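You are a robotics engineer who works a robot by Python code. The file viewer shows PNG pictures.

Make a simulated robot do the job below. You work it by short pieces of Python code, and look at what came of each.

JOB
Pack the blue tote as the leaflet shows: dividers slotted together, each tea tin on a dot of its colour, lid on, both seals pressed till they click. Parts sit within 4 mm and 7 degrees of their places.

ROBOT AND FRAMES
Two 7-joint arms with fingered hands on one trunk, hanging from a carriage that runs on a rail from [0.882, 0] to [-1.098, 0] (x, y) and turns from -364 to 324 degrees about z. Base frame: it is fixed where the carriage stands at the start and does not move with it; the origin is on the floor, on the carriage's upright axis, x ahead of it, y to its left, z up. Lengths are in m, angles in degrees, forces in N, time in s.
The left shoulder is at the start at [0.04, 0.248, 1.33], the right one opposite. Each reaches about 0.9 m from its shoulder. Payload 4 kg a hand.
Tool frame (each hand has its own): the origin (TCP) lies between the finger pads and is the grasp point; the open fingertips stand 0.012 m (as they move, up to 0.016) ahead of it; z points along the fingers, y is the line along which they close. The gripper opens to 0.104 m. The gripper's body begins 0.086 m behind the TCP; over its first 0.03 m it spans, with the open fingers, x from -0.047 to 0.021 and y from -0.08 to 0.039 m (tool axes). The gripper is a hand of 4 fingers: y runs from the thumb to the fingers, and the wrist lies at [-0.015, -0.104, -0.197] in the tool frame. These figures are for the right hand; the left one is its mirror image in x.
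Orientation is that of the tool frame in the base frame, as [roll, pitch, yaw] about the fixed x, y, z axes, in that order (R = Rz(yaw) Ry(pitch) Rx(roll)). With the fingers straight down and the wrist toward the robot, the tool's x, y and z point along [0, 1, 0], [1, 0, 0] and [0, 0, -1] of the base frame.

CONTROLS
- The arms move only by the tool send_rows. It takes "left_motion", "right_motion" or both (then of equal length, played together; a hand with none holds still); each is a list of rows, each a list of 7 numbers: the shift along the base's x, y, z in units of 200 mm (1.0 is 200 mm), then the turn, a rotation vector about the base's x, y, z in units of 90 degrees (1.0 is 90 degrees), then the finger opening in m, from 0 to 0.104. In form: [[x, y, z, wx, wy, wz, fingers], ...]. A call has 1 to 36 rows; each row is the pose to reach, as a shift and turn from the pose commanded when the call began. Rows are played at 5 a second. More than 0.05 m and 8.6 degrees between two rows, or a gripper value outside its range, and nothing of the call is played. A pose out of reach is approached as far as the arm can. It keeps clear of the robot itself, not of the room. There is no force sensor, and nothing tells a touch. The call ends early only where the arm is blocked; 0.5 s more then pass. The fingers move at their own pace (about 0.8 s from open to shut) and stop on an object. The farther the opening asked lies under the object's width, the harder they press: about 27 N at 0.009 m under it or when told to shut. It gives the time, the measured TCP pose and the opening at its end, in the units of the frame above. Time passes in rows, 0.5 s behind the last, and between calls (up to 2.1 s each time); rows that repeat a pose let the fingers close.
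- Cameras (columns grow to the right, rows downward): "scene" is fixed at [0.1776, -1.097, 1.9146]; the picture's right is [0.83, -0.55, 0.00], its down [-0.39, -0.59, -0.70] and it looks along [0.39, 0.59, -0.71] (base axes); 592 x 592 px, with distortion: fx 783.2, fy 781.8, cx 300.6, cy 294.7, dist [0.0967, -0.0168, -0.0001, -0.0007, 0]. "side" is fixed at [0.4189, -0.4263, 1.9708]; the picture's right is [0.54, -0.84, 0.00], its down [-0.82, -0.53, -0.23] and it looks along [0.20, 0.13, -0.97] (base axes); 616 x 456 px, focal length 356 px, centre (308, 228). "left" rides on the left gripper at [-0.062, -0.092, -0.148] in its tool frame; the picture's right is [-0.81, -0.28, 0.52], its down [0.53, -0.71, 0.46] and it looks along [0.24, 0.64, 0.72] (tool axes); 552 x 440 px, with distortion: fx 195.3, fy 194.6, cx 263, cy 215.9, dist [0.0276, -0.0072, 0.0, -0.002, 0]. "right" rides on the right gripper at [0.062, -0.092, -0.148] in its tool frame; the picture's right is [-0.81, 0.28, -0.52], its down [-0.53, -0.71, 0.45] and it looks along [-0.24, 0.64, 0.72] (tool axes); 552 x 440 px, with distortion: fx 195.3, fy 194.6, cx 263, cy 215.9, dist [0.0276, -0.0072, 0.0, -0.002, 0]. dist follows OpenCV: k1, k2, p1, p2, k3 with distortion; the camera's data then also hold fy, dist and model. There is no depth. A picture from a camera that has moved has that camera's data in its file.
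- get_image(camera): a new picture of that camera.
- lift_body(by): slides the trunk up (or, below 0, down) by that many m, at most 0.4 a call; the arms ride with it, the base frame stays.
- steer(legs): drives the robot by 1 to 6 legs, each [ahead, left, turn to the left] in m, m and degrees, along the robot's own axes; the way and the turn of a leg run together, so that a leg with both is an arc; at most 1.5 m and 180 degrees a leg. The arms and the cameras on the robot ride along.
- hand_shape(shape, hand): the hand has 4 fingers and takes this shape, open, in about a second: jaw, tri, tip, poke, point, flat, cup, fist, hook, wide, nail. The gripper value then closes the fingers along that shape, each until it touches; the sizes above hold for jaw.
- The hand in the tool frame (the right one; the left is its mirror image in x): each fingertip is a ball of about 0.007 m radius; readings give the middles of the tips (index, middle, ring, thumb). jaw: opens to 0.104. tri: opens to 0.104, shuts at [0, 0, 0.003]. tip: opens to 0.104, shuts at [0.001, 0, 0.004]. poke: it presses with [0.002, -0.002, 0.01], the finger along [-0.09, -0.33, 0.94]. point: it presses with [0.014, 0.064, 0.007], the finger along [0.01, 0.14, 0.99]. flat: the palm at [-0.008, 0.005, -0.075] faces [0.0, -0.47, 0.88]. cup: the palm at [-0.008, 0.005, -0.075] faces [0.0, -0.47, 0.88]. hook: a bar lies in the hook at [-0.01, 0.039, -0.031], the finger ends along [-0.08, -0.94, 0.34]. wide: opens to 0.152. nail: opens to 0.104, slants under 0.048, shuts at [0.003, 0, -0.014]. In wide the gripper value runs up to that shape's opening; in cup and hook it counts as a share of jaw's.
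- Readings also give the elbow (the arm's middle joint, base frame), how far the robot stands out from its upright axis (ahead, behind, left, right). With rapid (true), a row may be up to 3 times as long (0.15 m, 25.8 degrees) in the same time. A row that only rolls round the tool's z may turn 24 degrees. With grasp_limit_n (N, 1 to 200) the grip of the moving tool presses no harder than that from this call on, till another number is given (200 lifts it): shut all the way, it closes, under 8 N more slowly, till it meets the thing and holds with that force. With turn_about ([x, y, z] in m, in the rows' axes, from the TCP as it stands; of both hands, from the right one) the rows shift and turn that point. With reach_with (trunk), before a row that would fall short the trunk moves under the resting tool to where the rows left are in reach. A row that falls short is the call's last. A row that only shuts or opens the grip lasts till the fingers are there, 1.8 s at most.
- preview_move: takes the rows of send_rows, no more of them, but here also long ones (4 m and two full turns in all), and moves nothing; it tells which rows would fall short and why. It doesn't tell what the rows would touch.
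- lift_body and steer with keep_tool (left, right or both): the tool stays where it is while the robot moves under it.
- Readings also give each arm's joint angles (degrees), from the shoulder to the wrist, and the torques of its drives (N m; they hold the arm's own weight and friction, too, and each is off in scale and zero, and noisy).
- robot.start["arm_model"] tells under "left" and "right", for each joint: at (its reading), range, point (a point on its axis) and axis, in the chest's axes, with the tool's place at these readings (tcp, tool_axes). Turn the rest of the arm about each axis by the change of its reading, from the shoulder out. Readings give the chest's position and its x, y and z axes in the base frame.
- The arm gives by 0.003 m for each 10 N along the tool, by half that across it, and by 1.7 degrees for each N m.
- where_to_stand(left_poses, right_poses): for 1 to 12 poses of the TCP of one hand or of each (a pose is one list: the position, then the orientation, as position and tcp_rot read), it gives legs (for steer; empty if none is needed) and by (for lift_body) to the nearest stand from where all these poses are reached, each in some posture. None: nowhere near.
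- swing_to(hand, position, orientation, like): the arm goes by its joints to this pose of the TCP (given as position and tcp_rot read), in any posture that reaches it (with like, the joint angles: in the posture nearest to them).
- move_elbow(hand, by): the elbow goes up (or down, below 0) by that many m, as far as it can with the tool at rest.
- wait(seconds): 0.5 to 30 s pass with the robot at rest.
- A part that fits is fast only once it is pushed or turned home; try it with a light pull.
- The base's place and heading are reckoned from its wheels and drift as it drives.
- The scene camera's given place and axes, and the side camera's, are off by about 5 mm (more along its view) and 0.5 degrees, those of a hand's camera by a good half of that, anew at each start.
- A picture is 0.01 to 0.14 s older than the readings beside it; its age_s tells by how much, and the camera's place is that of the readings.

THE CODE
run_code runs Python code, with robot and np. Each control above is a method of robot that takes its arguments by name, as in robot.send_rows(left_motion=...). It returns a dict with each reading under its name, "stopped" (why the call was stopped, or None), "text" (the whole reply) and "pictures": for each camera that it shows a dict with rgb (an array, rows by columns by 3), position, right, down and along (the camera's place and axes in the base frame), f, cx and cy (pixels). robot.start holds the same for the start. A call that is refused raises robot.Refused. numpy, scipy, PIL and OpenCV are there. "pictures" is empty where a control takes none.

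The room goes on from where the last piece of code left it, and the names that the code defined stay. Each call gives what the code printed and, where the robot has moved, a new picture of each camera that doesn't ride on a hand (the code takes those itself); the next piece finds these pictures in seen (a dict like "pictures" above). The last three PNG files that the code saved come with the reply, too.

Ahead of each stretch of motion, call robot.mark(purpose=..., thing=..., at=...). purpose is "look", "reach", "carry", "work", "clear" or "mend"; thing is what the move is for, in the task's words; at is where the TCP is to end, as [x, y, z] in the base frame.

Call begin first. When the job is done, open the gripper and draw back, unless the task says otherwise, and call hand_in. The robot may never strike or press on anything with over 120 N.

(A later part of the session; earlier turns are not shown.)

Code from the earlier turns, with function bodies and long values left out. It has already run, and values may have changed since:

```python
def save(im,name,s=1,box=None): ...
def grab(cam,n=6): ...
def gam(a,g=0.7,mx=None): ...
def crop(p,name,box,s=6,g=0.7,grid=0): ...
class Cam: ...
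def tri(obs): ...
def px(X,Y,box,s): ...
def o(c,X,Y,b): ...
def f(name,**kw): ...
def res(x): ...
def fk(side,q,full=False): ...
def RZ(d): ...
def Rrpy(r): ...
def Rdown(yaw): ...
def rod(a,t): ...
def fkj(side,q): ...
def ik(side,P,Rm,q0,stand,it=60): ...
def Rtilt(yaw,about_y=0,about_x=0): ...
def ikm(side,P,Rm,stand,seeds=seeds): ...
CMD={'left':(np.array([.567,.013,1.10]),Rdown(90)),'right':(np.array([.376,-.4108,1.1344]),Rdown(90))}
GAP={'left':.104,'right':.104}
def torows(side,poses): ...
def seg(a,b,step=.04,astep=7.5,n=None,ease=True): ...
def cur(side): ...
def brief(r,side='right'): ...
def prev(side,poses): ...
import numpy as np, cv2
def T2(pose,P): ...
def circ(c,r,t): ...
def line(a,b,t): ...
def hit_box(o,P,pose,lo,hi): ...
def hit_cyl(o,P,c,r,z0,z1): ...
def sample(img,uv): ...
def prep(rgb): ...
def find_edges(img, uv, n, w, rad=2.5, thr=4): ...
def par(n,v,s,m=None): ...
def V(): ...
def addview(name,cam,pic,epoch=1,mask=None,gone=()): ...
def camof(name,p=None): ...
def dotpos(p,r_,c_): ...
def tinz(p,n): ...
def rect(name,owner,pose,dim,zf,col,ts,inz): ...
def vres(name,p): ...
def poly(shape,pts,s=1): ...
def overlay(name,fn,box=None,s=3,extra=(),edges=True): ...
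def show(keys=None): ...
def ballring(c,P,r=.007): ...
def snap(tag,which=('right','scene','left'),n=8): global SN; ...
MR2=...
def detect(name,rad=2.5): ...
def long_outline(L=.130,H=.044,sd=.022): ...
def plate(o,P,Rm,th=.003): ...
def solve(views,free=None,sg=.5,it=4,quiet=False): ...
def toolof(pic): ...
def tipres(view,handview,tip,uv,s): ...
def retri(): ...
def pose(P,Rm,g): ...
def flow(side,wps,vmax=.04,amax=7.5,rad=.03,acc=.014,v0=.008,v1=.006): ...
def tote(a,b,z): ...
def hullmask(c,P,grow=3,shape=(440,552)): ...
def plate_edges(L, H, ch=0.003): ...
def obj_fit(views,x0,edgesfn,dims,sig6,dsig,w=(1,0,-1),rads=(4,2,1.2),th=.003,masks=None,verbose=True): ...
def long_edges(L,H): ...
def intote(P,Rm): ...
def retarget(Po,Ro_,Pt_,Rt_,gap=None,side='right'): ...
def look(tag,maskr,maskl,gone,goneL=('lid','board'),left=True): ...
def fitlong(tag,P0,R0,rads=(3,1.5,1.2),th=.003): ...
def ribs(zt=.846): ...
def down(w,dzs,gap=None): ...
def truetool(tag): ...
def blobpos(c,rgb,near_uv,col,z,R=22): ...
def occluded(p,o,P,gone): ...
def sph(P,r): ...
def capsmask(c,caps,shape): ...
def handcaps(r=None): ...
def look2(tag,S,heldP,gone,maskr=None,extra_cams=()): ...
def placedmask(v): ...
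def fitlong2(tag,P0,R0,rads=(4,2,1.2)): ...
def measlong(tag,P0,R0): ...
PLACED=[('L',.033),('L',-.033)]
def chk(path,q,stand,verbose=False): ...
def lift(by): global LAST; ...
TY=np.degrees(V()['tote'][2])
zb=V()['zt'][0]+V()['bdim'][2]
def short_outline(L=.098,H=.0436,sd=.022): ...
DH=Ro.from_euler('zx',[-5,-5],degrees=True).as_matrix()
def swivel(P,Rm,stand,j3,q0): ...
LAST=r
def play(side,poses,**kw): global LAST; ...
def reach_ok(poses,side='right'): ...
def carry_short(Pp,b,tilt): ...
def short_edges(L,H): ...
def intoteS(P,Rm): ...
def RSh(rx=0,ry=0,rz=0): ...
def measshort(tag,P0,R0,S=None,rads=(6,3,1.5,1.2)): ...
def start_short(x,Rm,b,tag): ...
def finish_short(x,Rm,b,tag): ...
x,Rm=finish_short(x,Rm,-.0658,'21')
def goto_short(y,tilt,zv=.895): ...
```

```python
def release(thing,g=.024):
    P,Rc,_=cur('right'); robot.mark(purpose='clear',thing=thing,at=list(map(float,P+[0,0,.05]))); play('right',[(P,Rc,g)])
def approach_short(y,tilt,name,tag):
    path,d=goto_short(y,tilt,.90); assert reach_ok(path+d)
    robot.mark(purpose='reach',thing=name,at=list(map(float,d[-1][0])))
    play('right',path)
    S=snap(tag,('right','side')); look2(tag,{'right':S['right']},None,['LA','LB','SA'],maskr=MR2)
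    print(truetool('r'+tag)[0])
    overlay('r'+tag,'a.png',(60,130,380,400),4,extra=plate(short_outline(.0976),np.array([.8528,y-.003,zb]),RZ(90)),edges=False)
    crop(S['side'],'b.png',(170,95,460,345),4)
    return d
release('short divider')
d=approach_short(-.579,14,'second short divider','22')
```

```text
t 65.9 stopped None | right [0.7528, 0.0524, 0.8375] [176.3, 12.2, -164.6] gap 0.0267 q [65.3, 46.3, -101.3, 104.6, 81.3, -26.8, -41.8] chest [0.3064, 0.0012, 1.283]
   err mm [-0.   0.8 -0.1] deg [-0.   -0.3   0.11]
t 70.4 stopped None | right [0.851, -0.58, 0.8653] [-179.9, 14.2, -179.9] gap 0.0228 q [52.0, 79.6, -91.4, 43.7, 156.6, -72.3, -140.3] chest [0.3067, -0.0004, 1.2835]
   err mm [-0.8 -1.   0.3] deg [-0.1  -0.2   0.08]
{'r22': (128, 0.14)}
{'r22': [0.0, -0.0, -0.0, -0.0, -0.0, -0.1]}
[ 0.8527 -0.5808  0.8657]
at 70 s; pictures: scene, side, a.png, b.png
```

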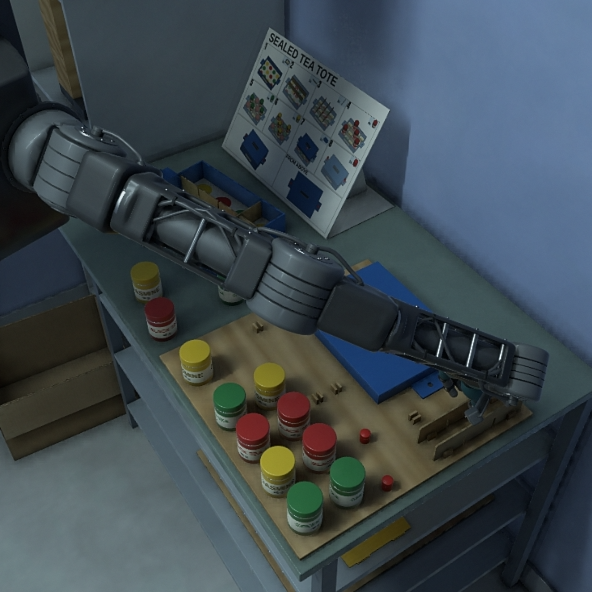

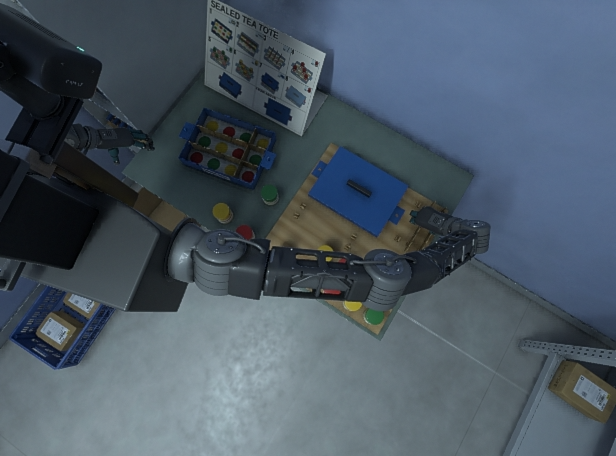

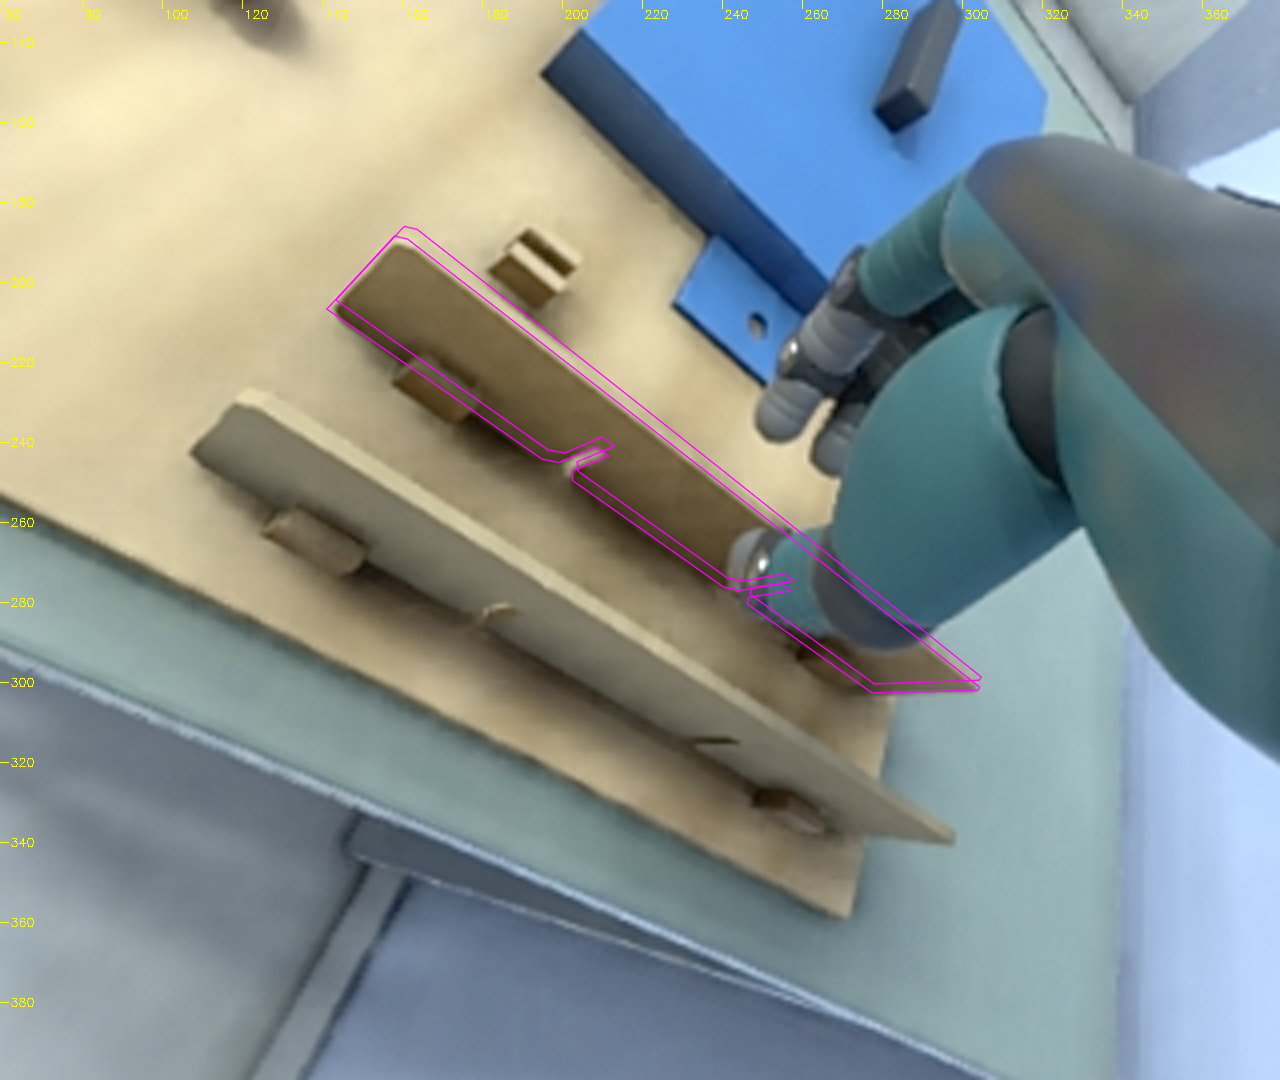

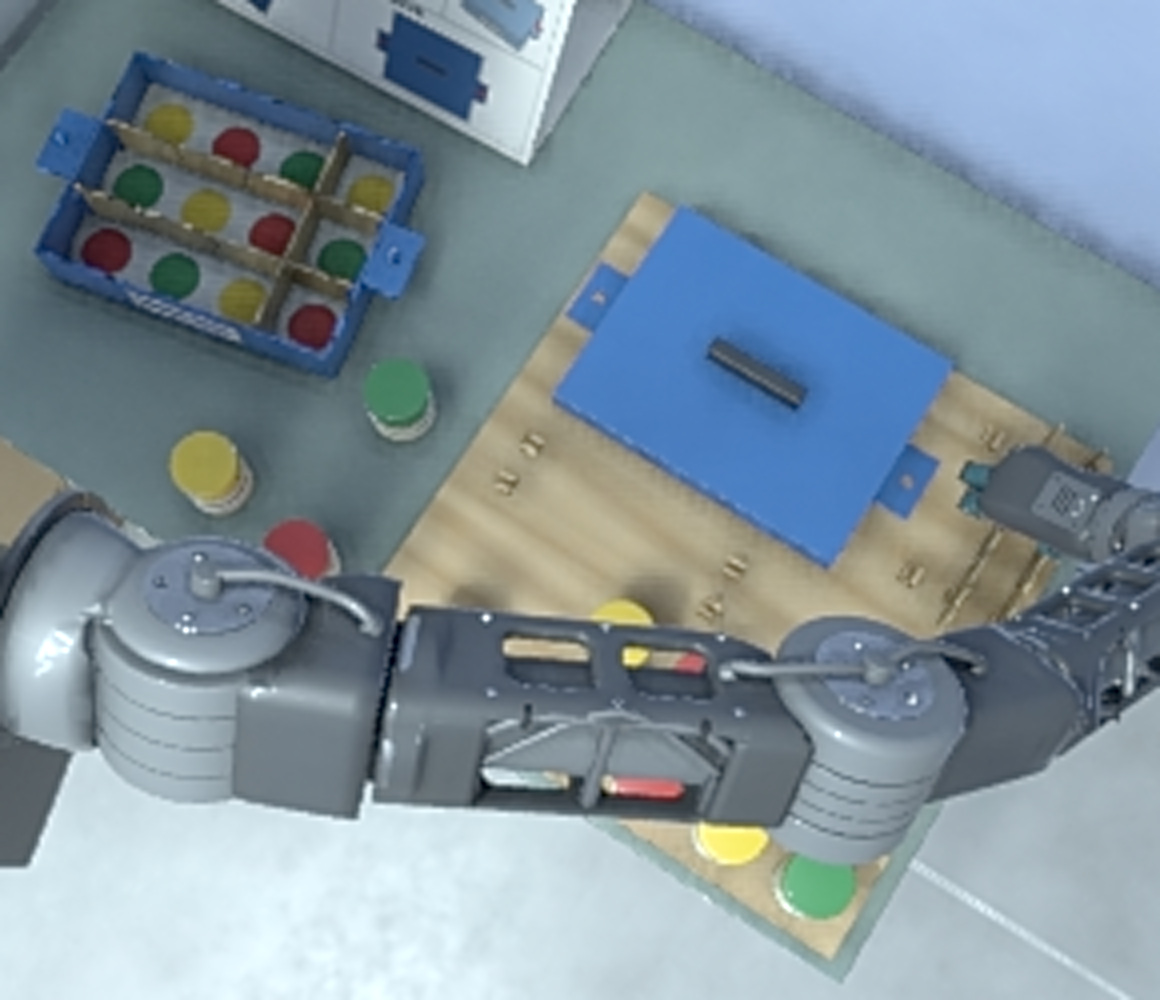

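```python
def fetch_short(d,b,tilt,name,tag):
    r=play('right',d,grasp_limit_n=22); print(r['right_fingertips'])
    Pp=d[-1][0]; tgt=tote(-.001,b+.003,.90); Rh=Rtilt(180+TY-.7,-tilt)@DH
    path=flow('right',[(Pp+[0,0,.085],Rtilt(180,-tilt),0),([.82,-.20,.93],Rtilt(186,-tilt),0),(tgt+[0,0,.028],Rh,0),(tgt,Rh,0)],vmax=.035,rad=.035)
    assert reach_ok(path+[pose(tgt-[0,0,.063],Rh,0)])
    robot.mark(purpose='carry',thing=name,at=list(map(float,tote(0,b+.002,.838))))
    r=play('right',path); print(r['right_fingertips'])
    return measshort(tag,tote(0,b,.868),RSh(),rads=(8,4,2,1.2))
x,Rm=fetch_short(d,0,14,'second short divider','23')
```

```text
t 72.7 stopped None | right [0.8521, -0.5797, 0.8412] [-179.8, 14.2, -179.9] gap 0.0012 q [48.8, 75.6, -91.0, 38.2, 159.0, -72.8, -143.1] chest [0.3067, -0.0004, 1.2834]
   err mm [ 0.3 -0.7  0.2] deg [-0.19 -0.2   0.05]
[[0.0077, 0.0063, 0.0024], [-0.0104, 0.0061, 0.0028], [-0.0246, -0.0073, -0.0601], [-0.0016, -0.0055, 0.0018]]
t 78.2 stopped None | right [0.7404, 0.1165, 0.8993] [176.3, 14.4, -164.0] gap 0.0006 q [54.4, 39.6, -80.9, 108.4, 66.7, -42.8, -31.7] chest [0.3063, 0.0002, 1.2846]
   err mm [ 0.4  0.5 -0.7] deg [-0.03 -0.03 -0.09]
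[[0.0088, 0.0052, 0.0029], [-0.0098, 0.0059, 0.0036], [-0.0254, -0.0041, -0.0651], [-0.0016, -0.0055, 0.0018]]
{'r23': (196, 0.1), 'l23': (187, 0.12)}
{'r23': [1.0, 0.3, 1.0, -0.8, 0.8, -0.9], 'l23': [-0.4, -0.1, 0.1, 0.4, -0.3, 0.2]}
edges [('r23', 0, 10, -0.03), ('r23', 1, 10, -0.09), ('r23', 2, 13, -0.08), ('r23', 3, 8, 0.04), ('r23', 5, 9, -0.06), ('l23', 1, 10, 0.07), ('l23', 2, 18, -0.0), ('l23', 3, 12, -0.06)]
sd [0.09 0.11 0.14 3.2  3.02 0.91 0.07 0.14] dims [97.6157 43.7086]
in tote (array([0.0007, 0.0025, 0.868 ]), array([-1.3214,  0.4134,  4.1823]))
ends [array([-96.7,  -4.6, 868.7]), array([ 98. ,   9.6, 867.3])]
at 78 s; pictures: scene, side, a.png, c.png
```

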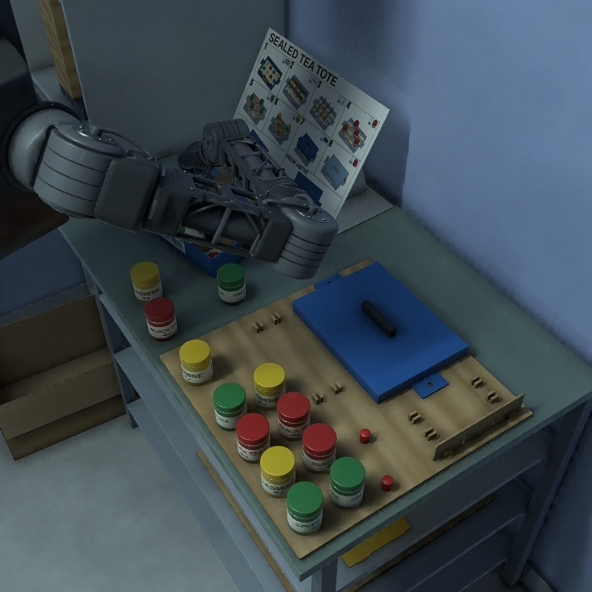

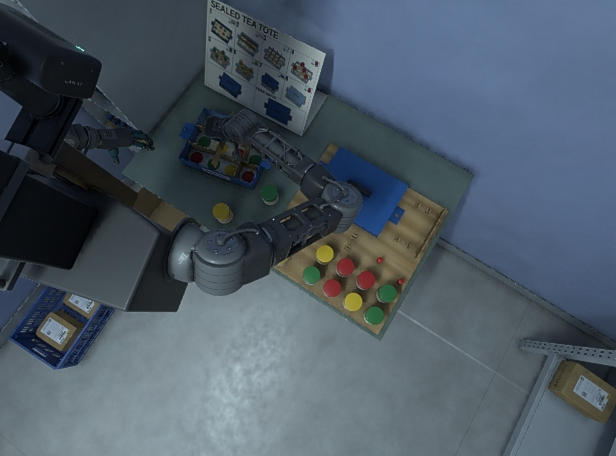

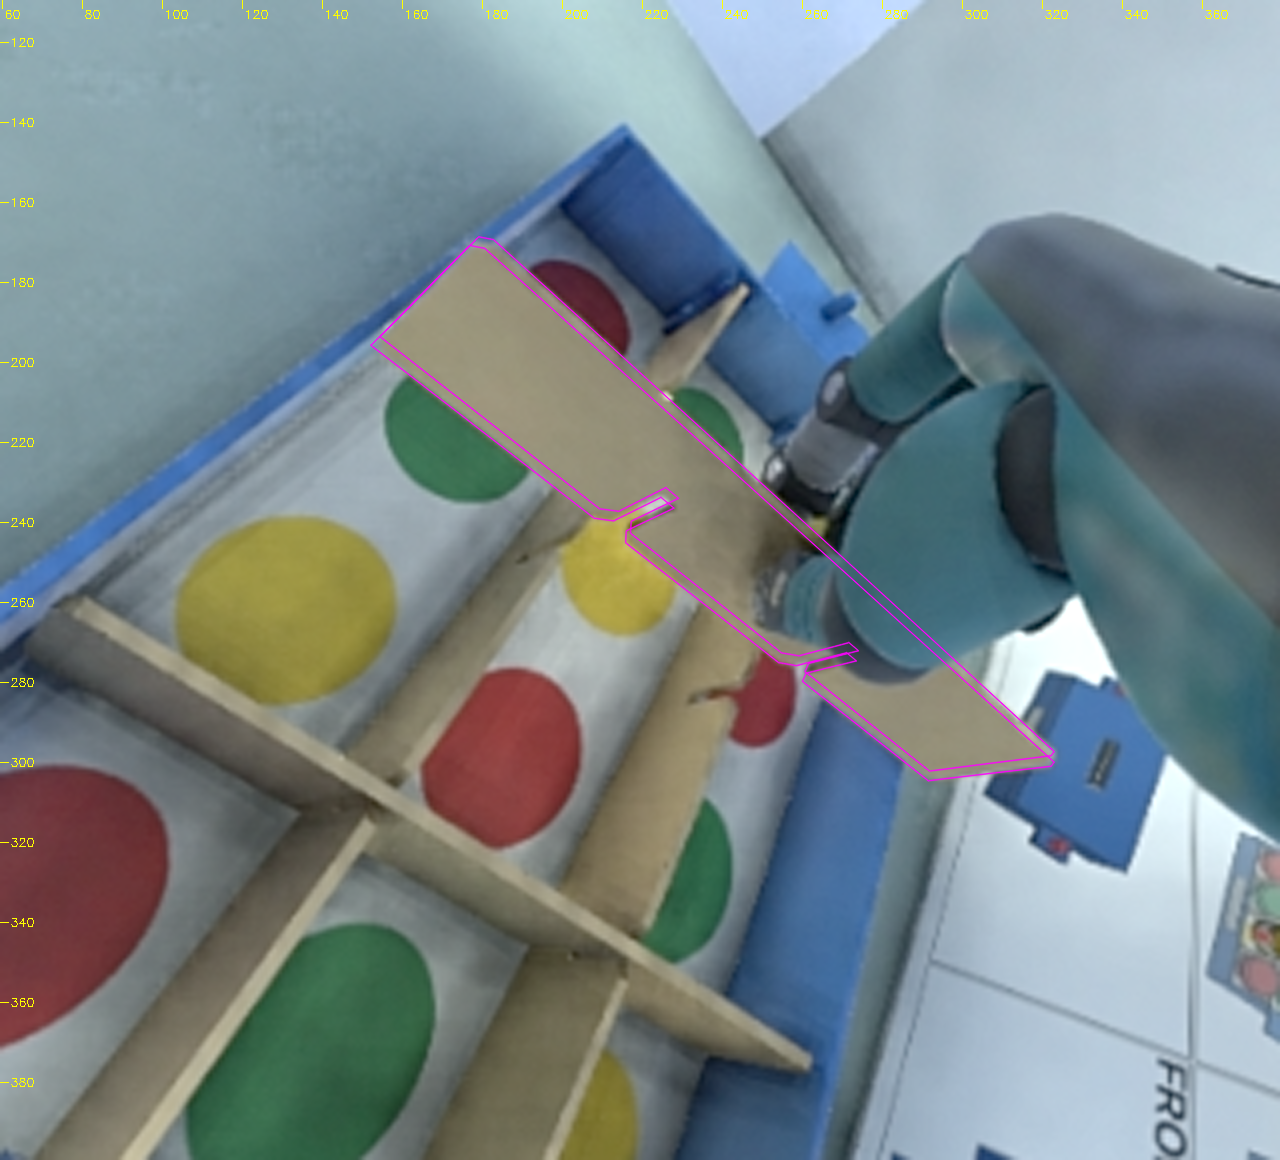

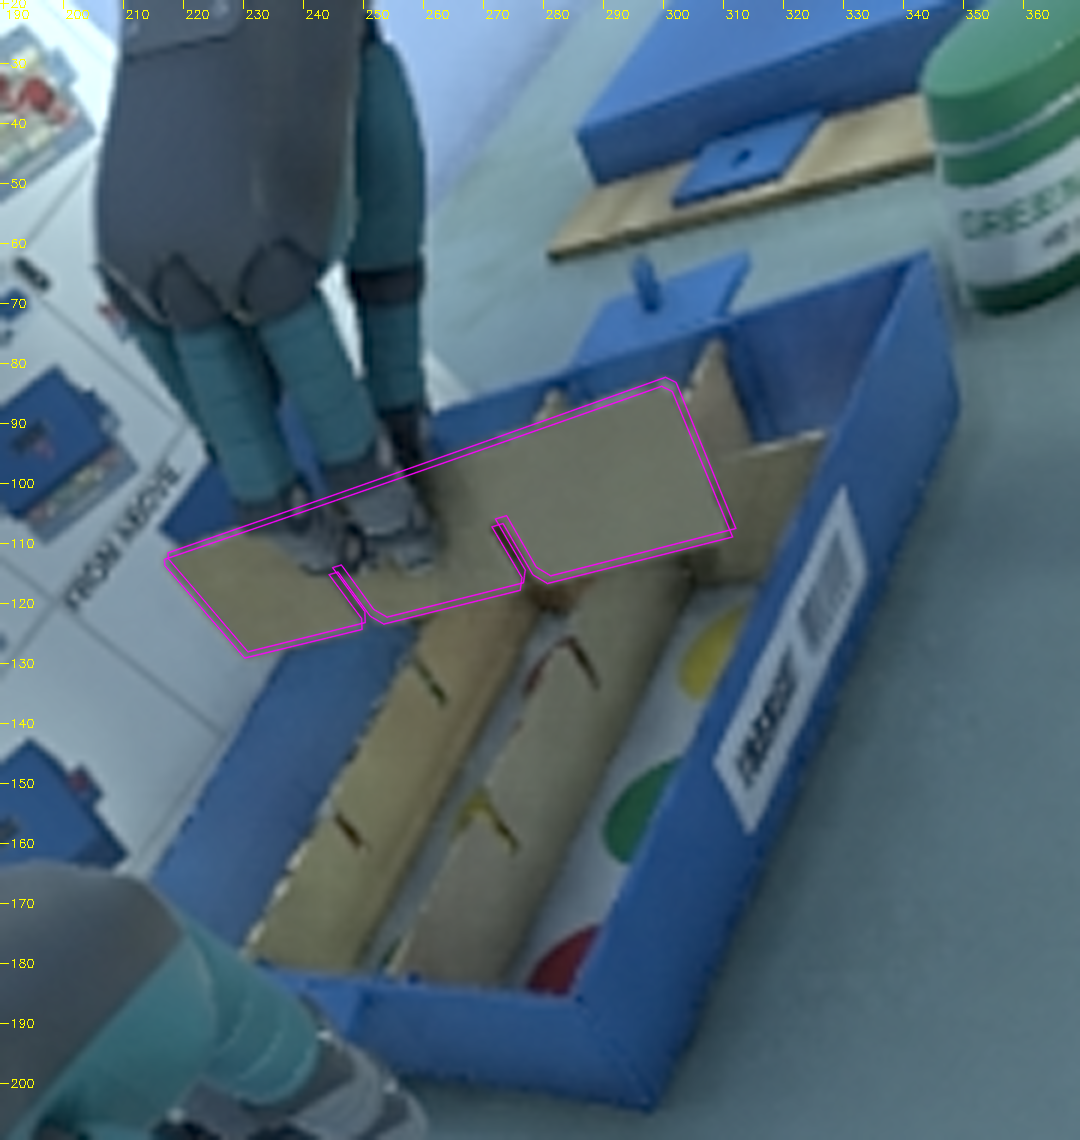

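```python
def insert_short(x,Rm,b,t1,t2):
    x,Rm=start_short(x,Rm,b,t1); p_,e_=intoteS(x[:3],Rm)
    ok=abs(p_[0])<.002 and abs(p_[1]-b)<.002 and abs(p_[2]-.841)<.0025 and abs(e_).max()<2.5; print('in line',ok)
    if ok:
        x,Rm=finish_short(x,Rm,b,t2); overlay('r'+t2,'b.png',(40,90,380,420),3.5,edges=False)
    return x,Rm
x,Rm=insert_short(x,Rm,.0003,'24','25')
```

```text
t 79.6 stopped None | right [0.7404, 0.1129, 0.8734] [175.0, 14.9, -168.4] gap 0.0006 q [50.5, 39.9, -81.0, 107.6, 59.6, -39.0, -26.5] chest [0.3064, 0.0003, 1.2846]
   err mm [ 0.7 -0.1  0.4] deg [-0.08 -0.12  0.03]
{'r24': (182, 0.09), 'l24': (169, 0.09)}
{'r24': [-0.6, 0.6, 1.2, -1.3, 0.6, 0.0], 'l24': [-0.4, -0.1, 0.3, 0.4, -0.2, 0.1]}
edges [('r24', 0, 7, -0.04), ('r24', 1, 10, 0.01), ('r24', 2, 13, -0.02), ('r24', 3, 8, -0.01), ('r24', 5, 10, -0.01), ('l24', 0, 2, 0.24), ('l24', 1, 10, 0.01), ('l24', 2, 8, -0.01), ('l24', 3, 8, -0.03)]
sd [0.1  0.22 0.3  5.19 3.38 2.57 0.08 0.16] dims [97.6158 43.687 ]
in tote (array([0.0005, 0.0004, 0.8409]), array([-0.1703, -0.6233, -0.2873]))
ends [array([-97.1,   0.9, 839.8]), array([ 98.1,  -0.1, 841.9])]
in line True
t 81.7 stopped None | right [0.74, 0.1129, 0.8386] [174.7, 14.5, -168.1] gap 0.0002 q [48.2, 38.4, -82.5, 103.0, 60.5, -35.3, -30.5] chest [0.3065, 0.0002, 1.2846]
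   err mm [0.4 0.1 1.3] deg [ 0.08 -0.32  0.12]
{'r25': (164, 0.11), 'l25': (147, 0.1)}
{'r25': [0.3, -0.3, 0.5, -0.9, 1.3, -0.4], 'l25': [-0.4, -0.1, 0.2, 0.4, -0.2, 0.1]}
edges [('r25', 0, 8, -0.31), ('r25', 1, 10, -0.12), ('r25', 2, 15, 0.02), ('r25', 4, 2, -0.02), ('l25', 1, 9, -0.23), ('l25', 2, 4, -0.02), ('l25', 5, 4, -0.06)]
sd [0.11 0.21 0.22 6.47 4.36 1.87 0.08 0.19] dims [97.7294 43.6233]
in tote (array([-0.0005,  0.0003,  0.8061]), array([-0.3283, -0.1686,  2.5121]))
ends [array([-98.1,  -4. , 805.9]), array([ 97.2,   4.6, 806.4])]
at 82 s; pictures: scene, side, a.png, c.png, b.png
```

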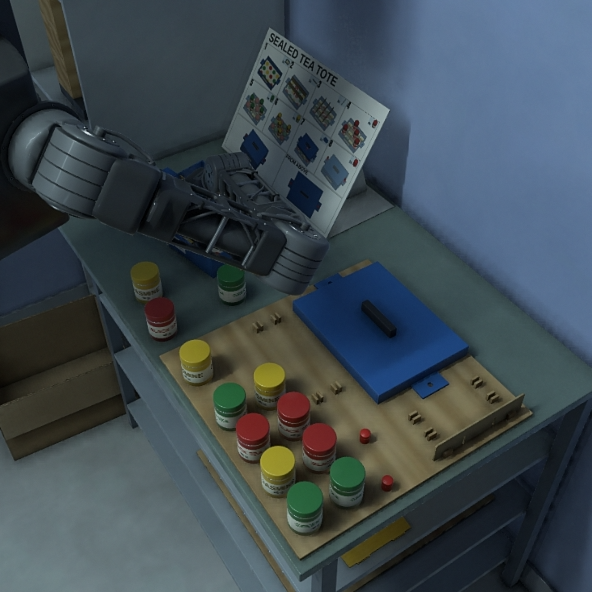

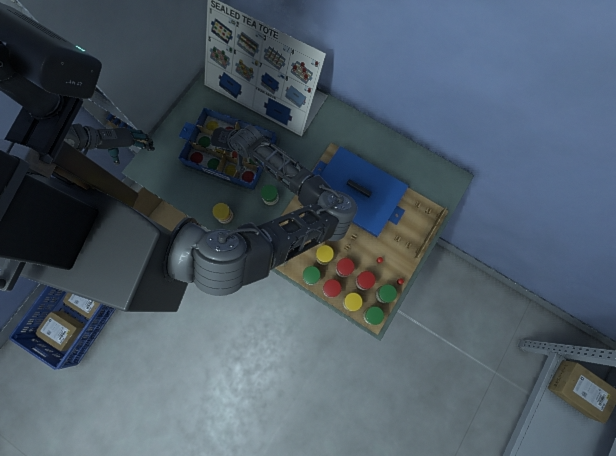

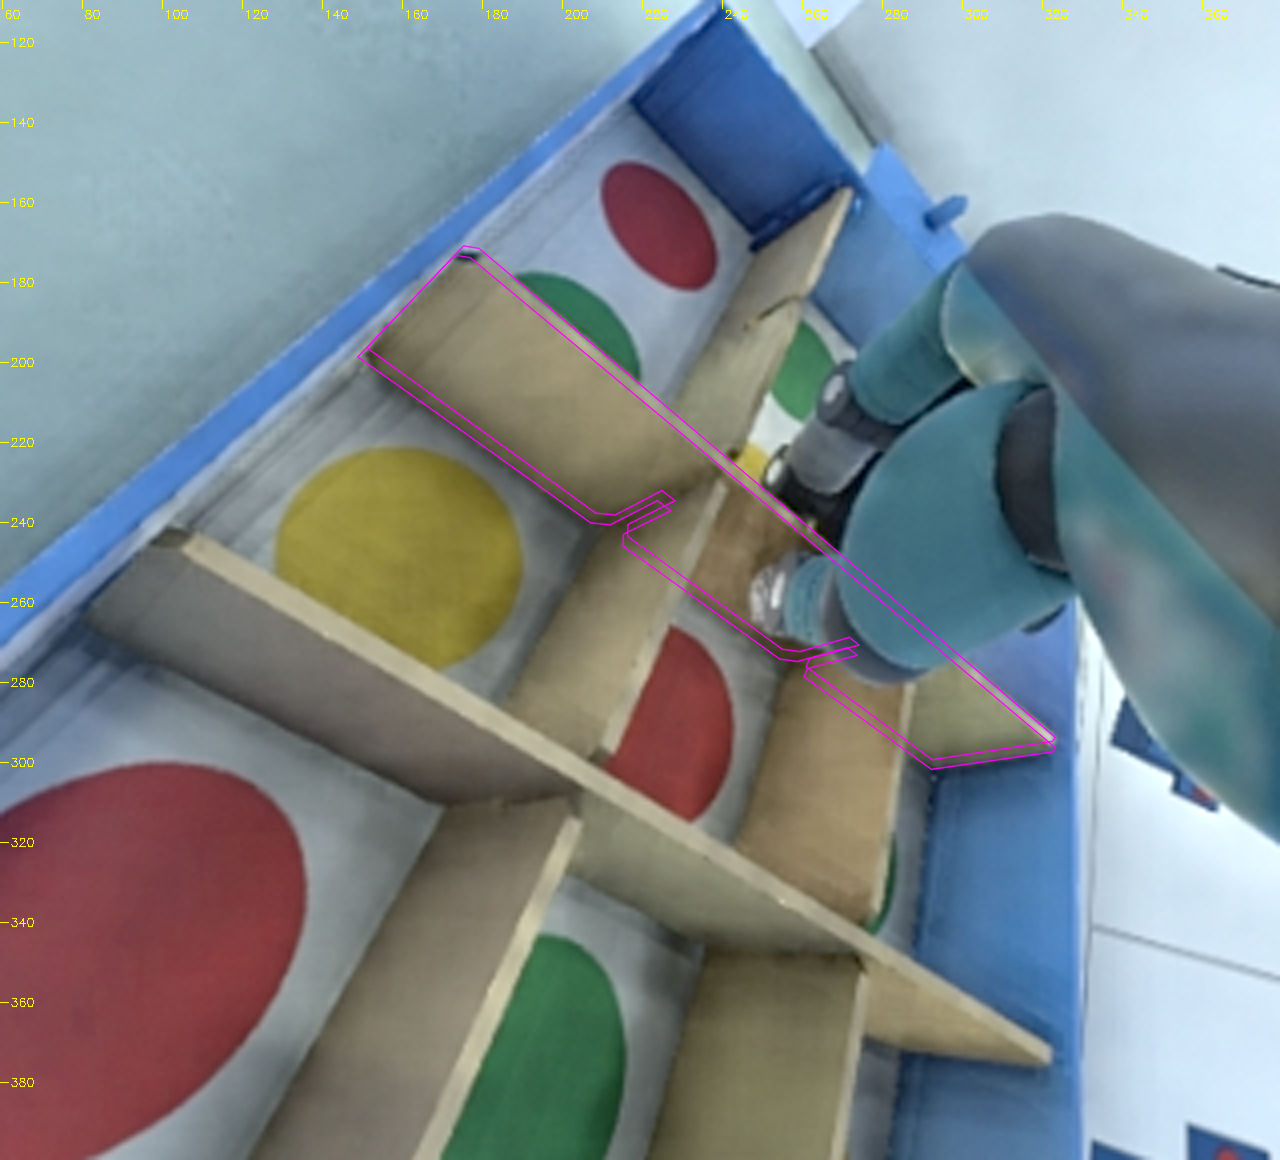

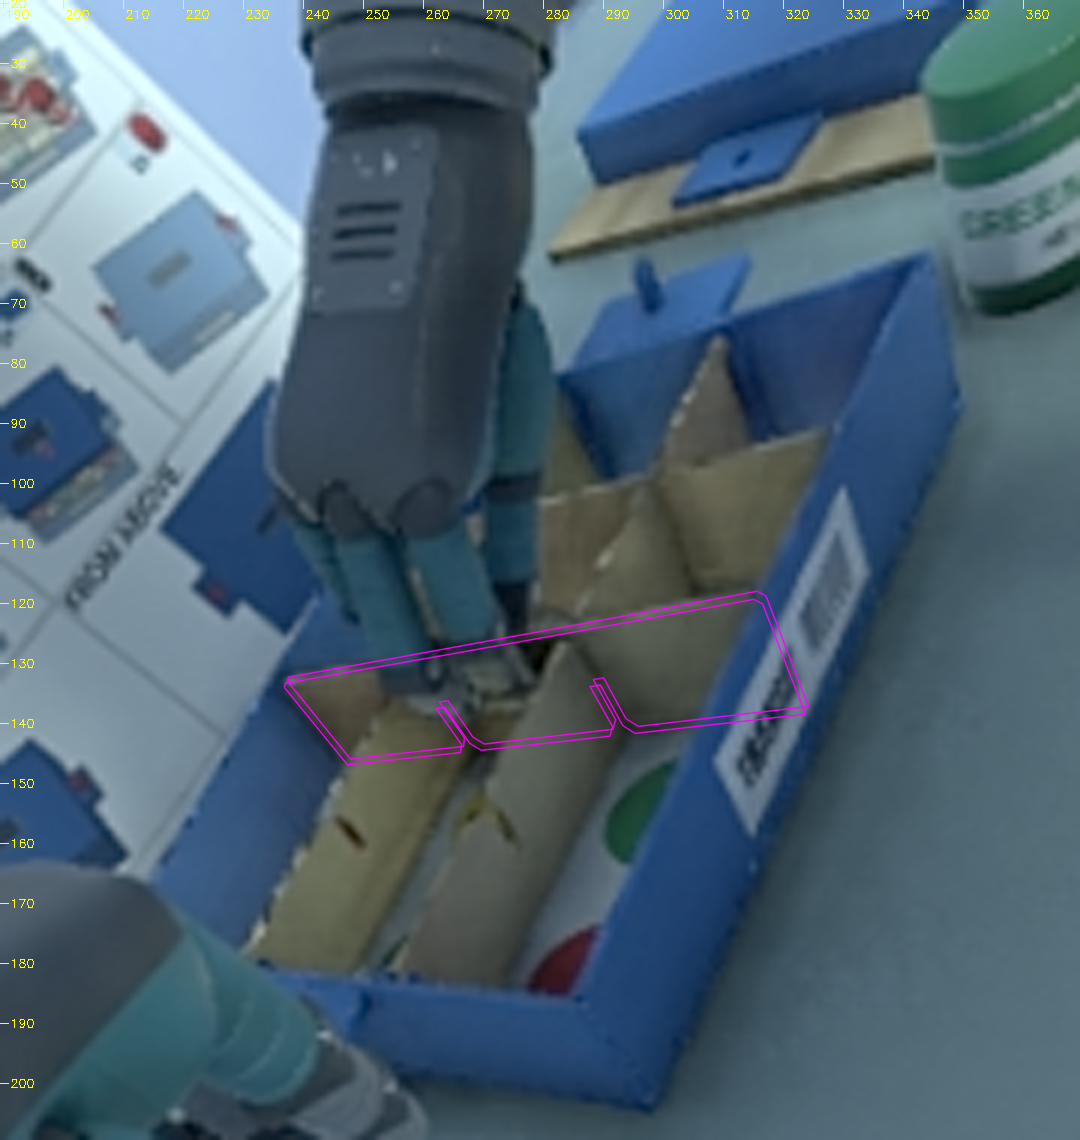

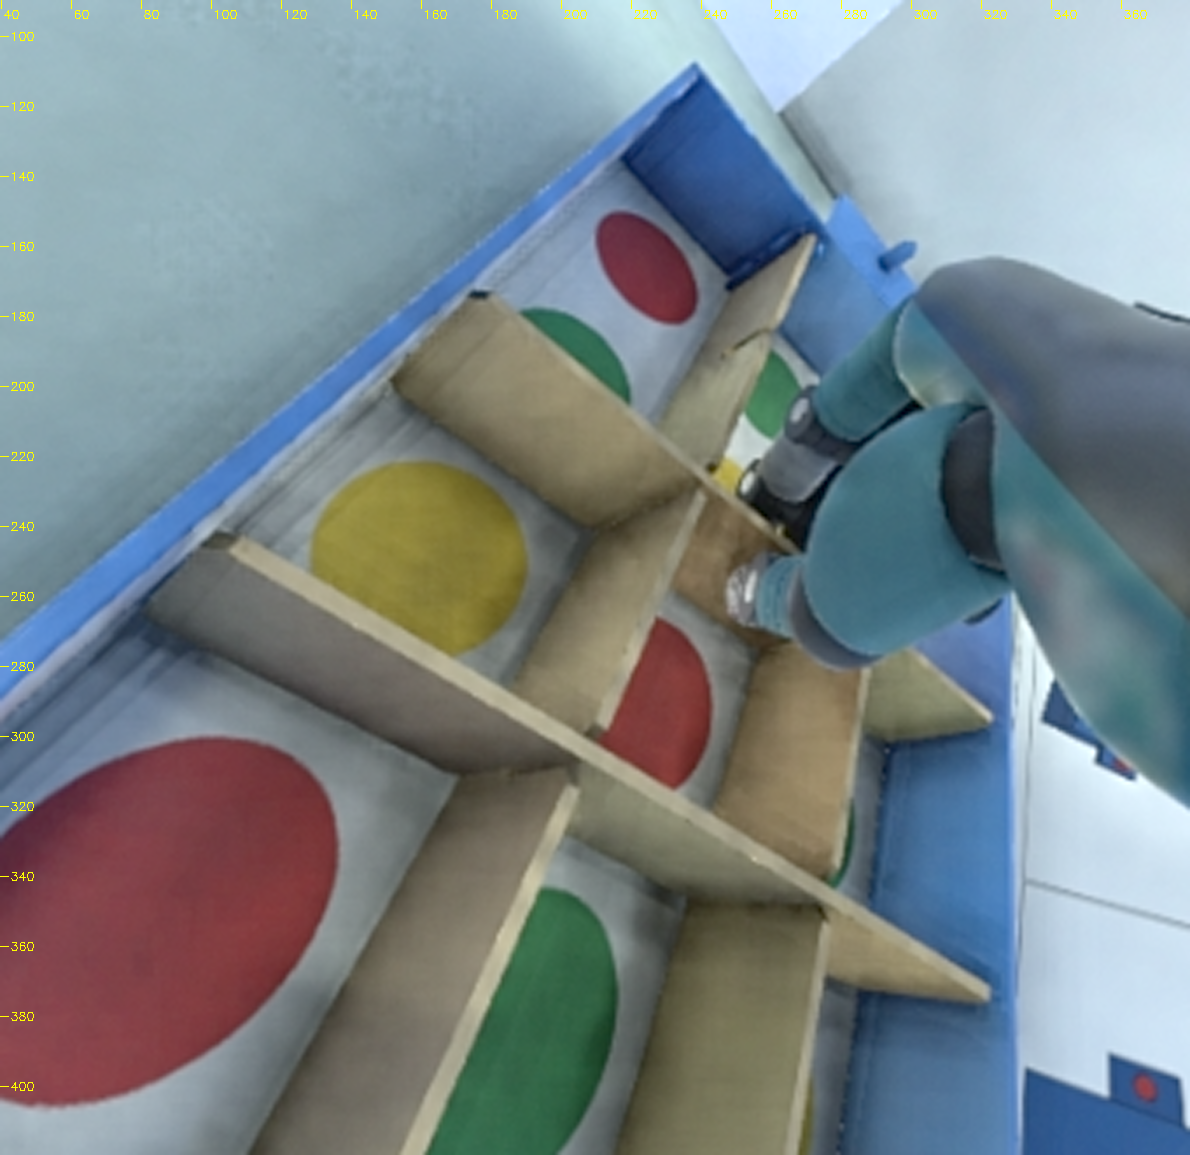

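```python
robot.mark(purpose='work',thing='second short divider',at=list(map(float,CMD['right'][0])))
w=retarget(x[:3],Rm,x[:3],RZ(-2.6)@Rm)
r=play('right',seg(cur('right'),w,n=2)); print(r['right_fingertips'])
x,Rm=measshort('26',tote(0,0,.806),RSh(0,0,.5),rads=(4,2,1.2))
```

```text
t 82.4 stopped None | right [0.7398, 0.1129, 0.8385] [174.9, 14.3, -170.8] gap 0.0002 q [46.9, 38.4, -81.4, 103.9, 55.8, -36.0, -25.1] chest [0.3064, 0.0003, 1.2846]
   err mm [0.2 0.1 1.2] deg [-0.15 -0.15 -0.03]
[[0.0059, 0.0052, 0.0034], [-0.0054, 0.0059, 0.0033], [-0.0254, -0.0041, -0.0651], [-0.0016, -0.0055, 0.0018]]
{'r26': (154, 0.09), 'l26': (146, 0.11)}
{'r26': [-1.2, 0.1, 0.0, -1.1, 0.7, -0.4], 'l26': [-0.4, -0.1, 0.2, 0.4, -0.2, 0.0]}
edges [('r26', 0, 10, -0.07), ('r26', 1, 10, -0.11), ('r26', 2, 15, -0.02), ('l26', 1, 9, -0.33), ('l26', 5, 4, -0.19)]
sd [ 0.11  0.33  0.35 10.52  9.1   2.06  0.09  0.2 ] dims [97.7314 43.6134]
in tote (array([-0.001 ,  0.0004,  0.8065]), array([ 0.4624, -0.111 , -0.3492]))
ends [array([-98.8,   1. , 806.3]), array([ 96.7,  -0.2, 806.7])]
at 82 s; pictures: scene, side, a.png, c.png
```

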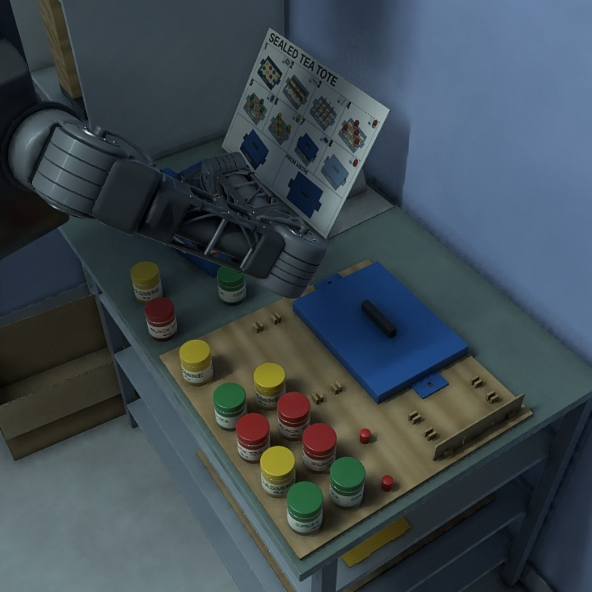

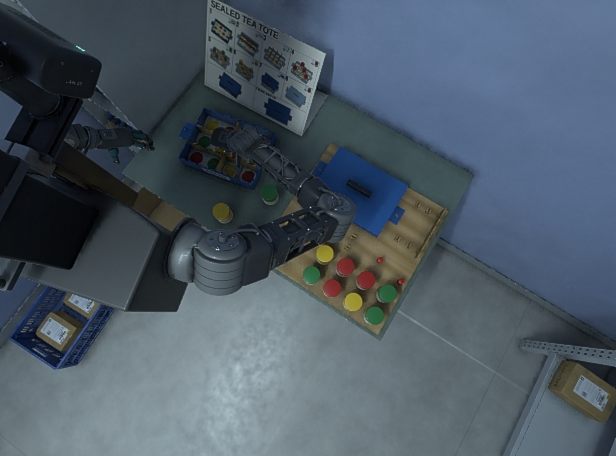

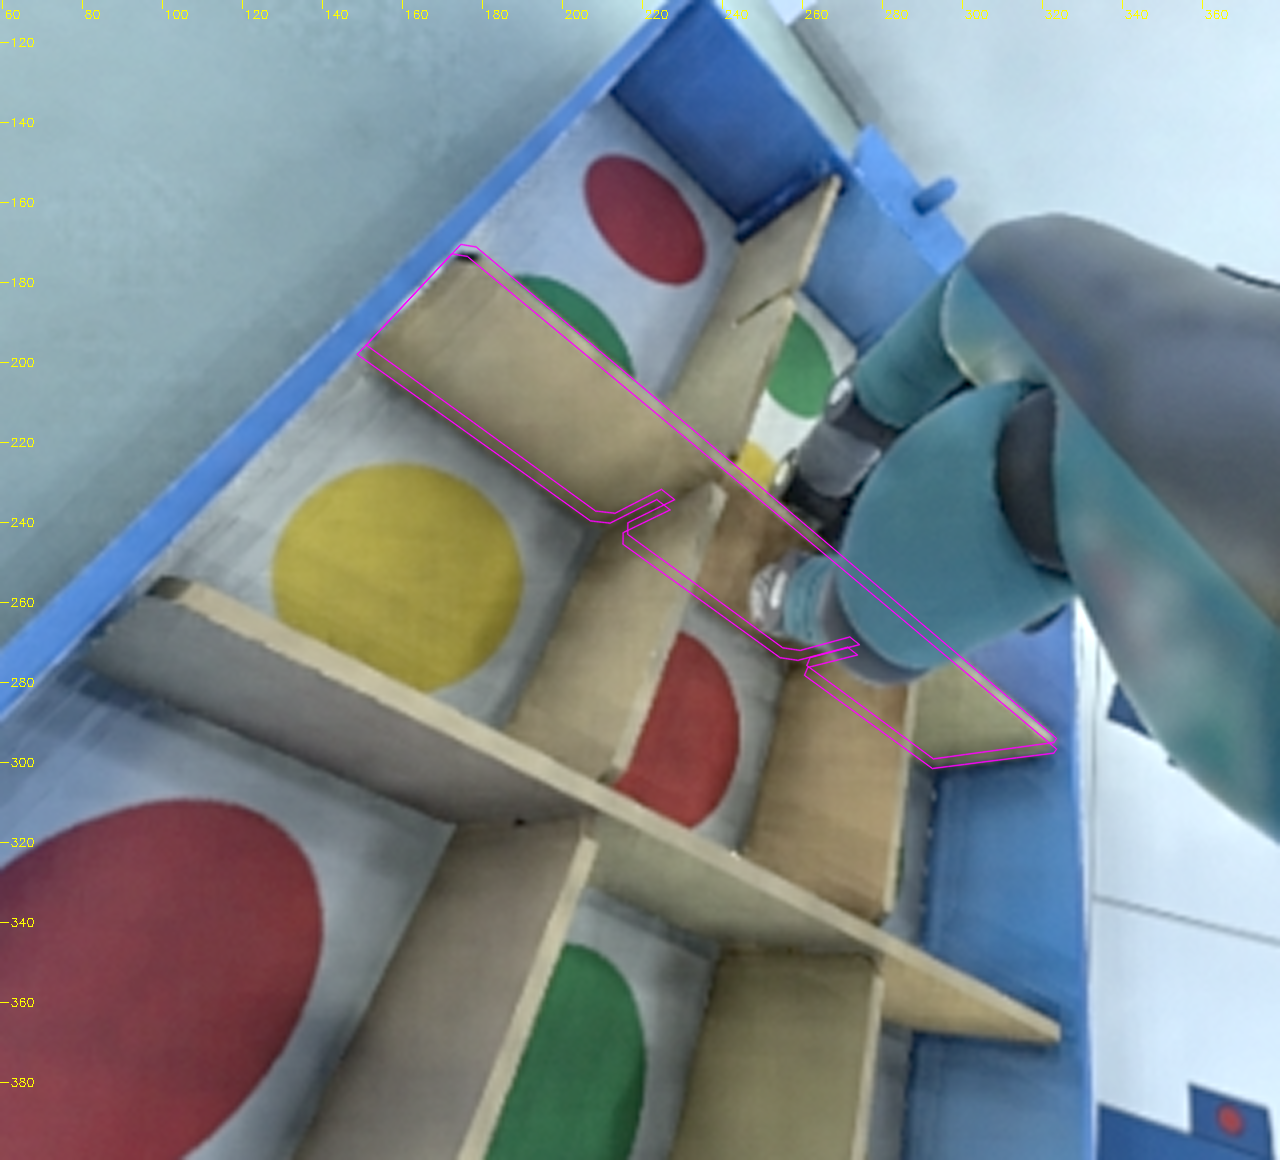

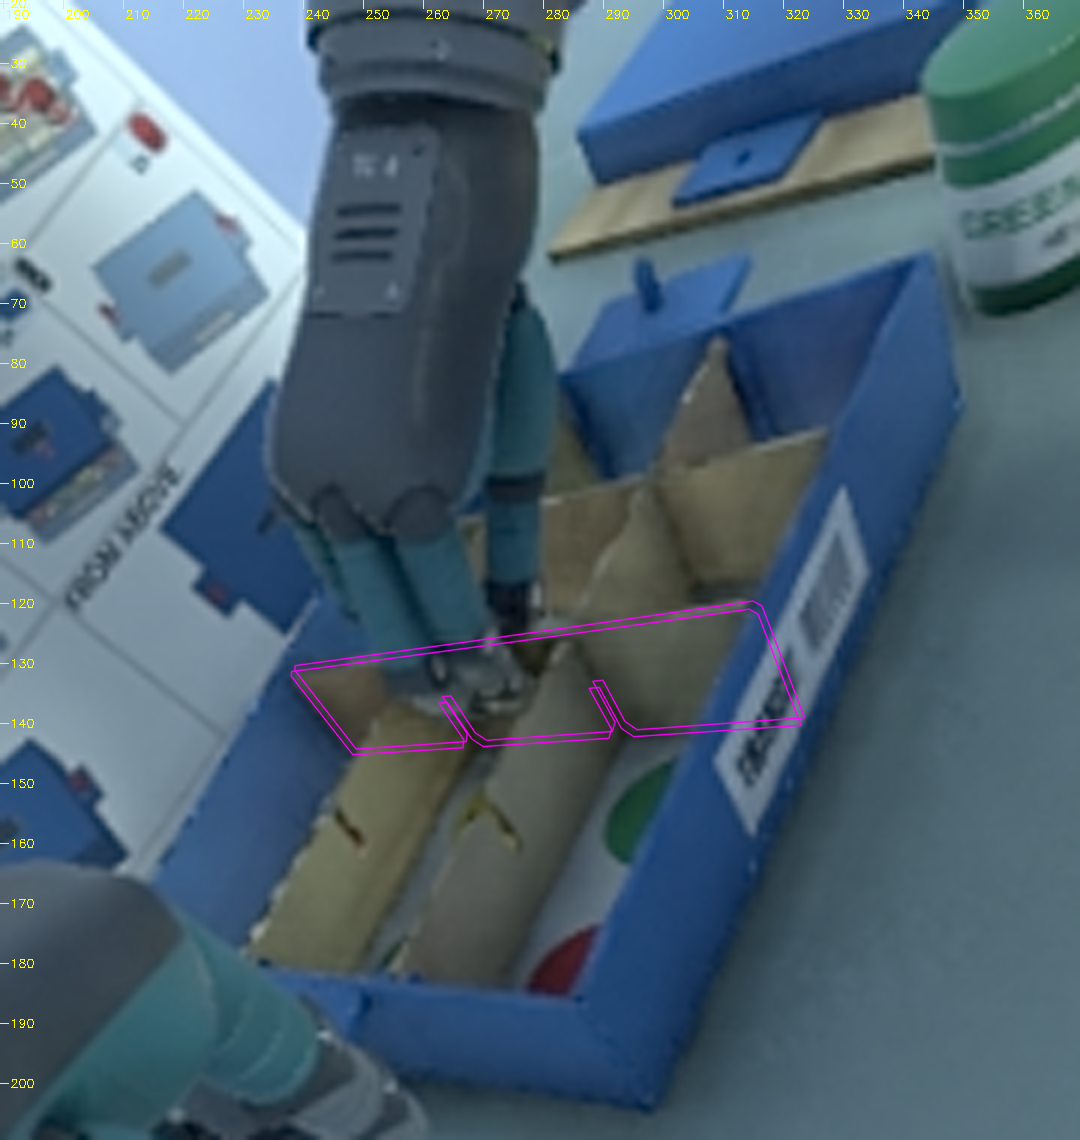

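```python
PLACED.append(('S',.0004))
release('second short divider')
d=approach_short(-.619,22,'third short divider','27')
```

```text
t 83.9 stopped None | right [0.7398, 0.1126, 0.8382] [174.9, 14.3, -170.8] gap 0.0253 q [46.9, 38.4, -81.4, 103.9, 55.9, -36.0, -25.2] chest [0.3064, 0.0002, 1.2846]
   err mm [ 0.2 -0.2  0.9] deg [-0.15 -0.15 -0.03]
t 88.8 stopped None | right [0.8514, -0.6194, 0.8655] [-180.0, 22.1, 180.0] gap 0.0215 q [40.1, 77.1, -79.9, 33.0, 162.1, -75.9, -151.6] chest [0.3072, 0.0001, 1.284]
   err mm [ 0.  -0.4  0.5] deg [-0.  -0.1 -0. ]
{'r27': (116, 0.15)}
{'r27': [-0.5, 0.4, 0.6, -1.0, -0.8, -0.8]}
[ 0.8515 -0.6213  0.865 ]
at 89 s; pictures: scene, side, a.png, b.png
```

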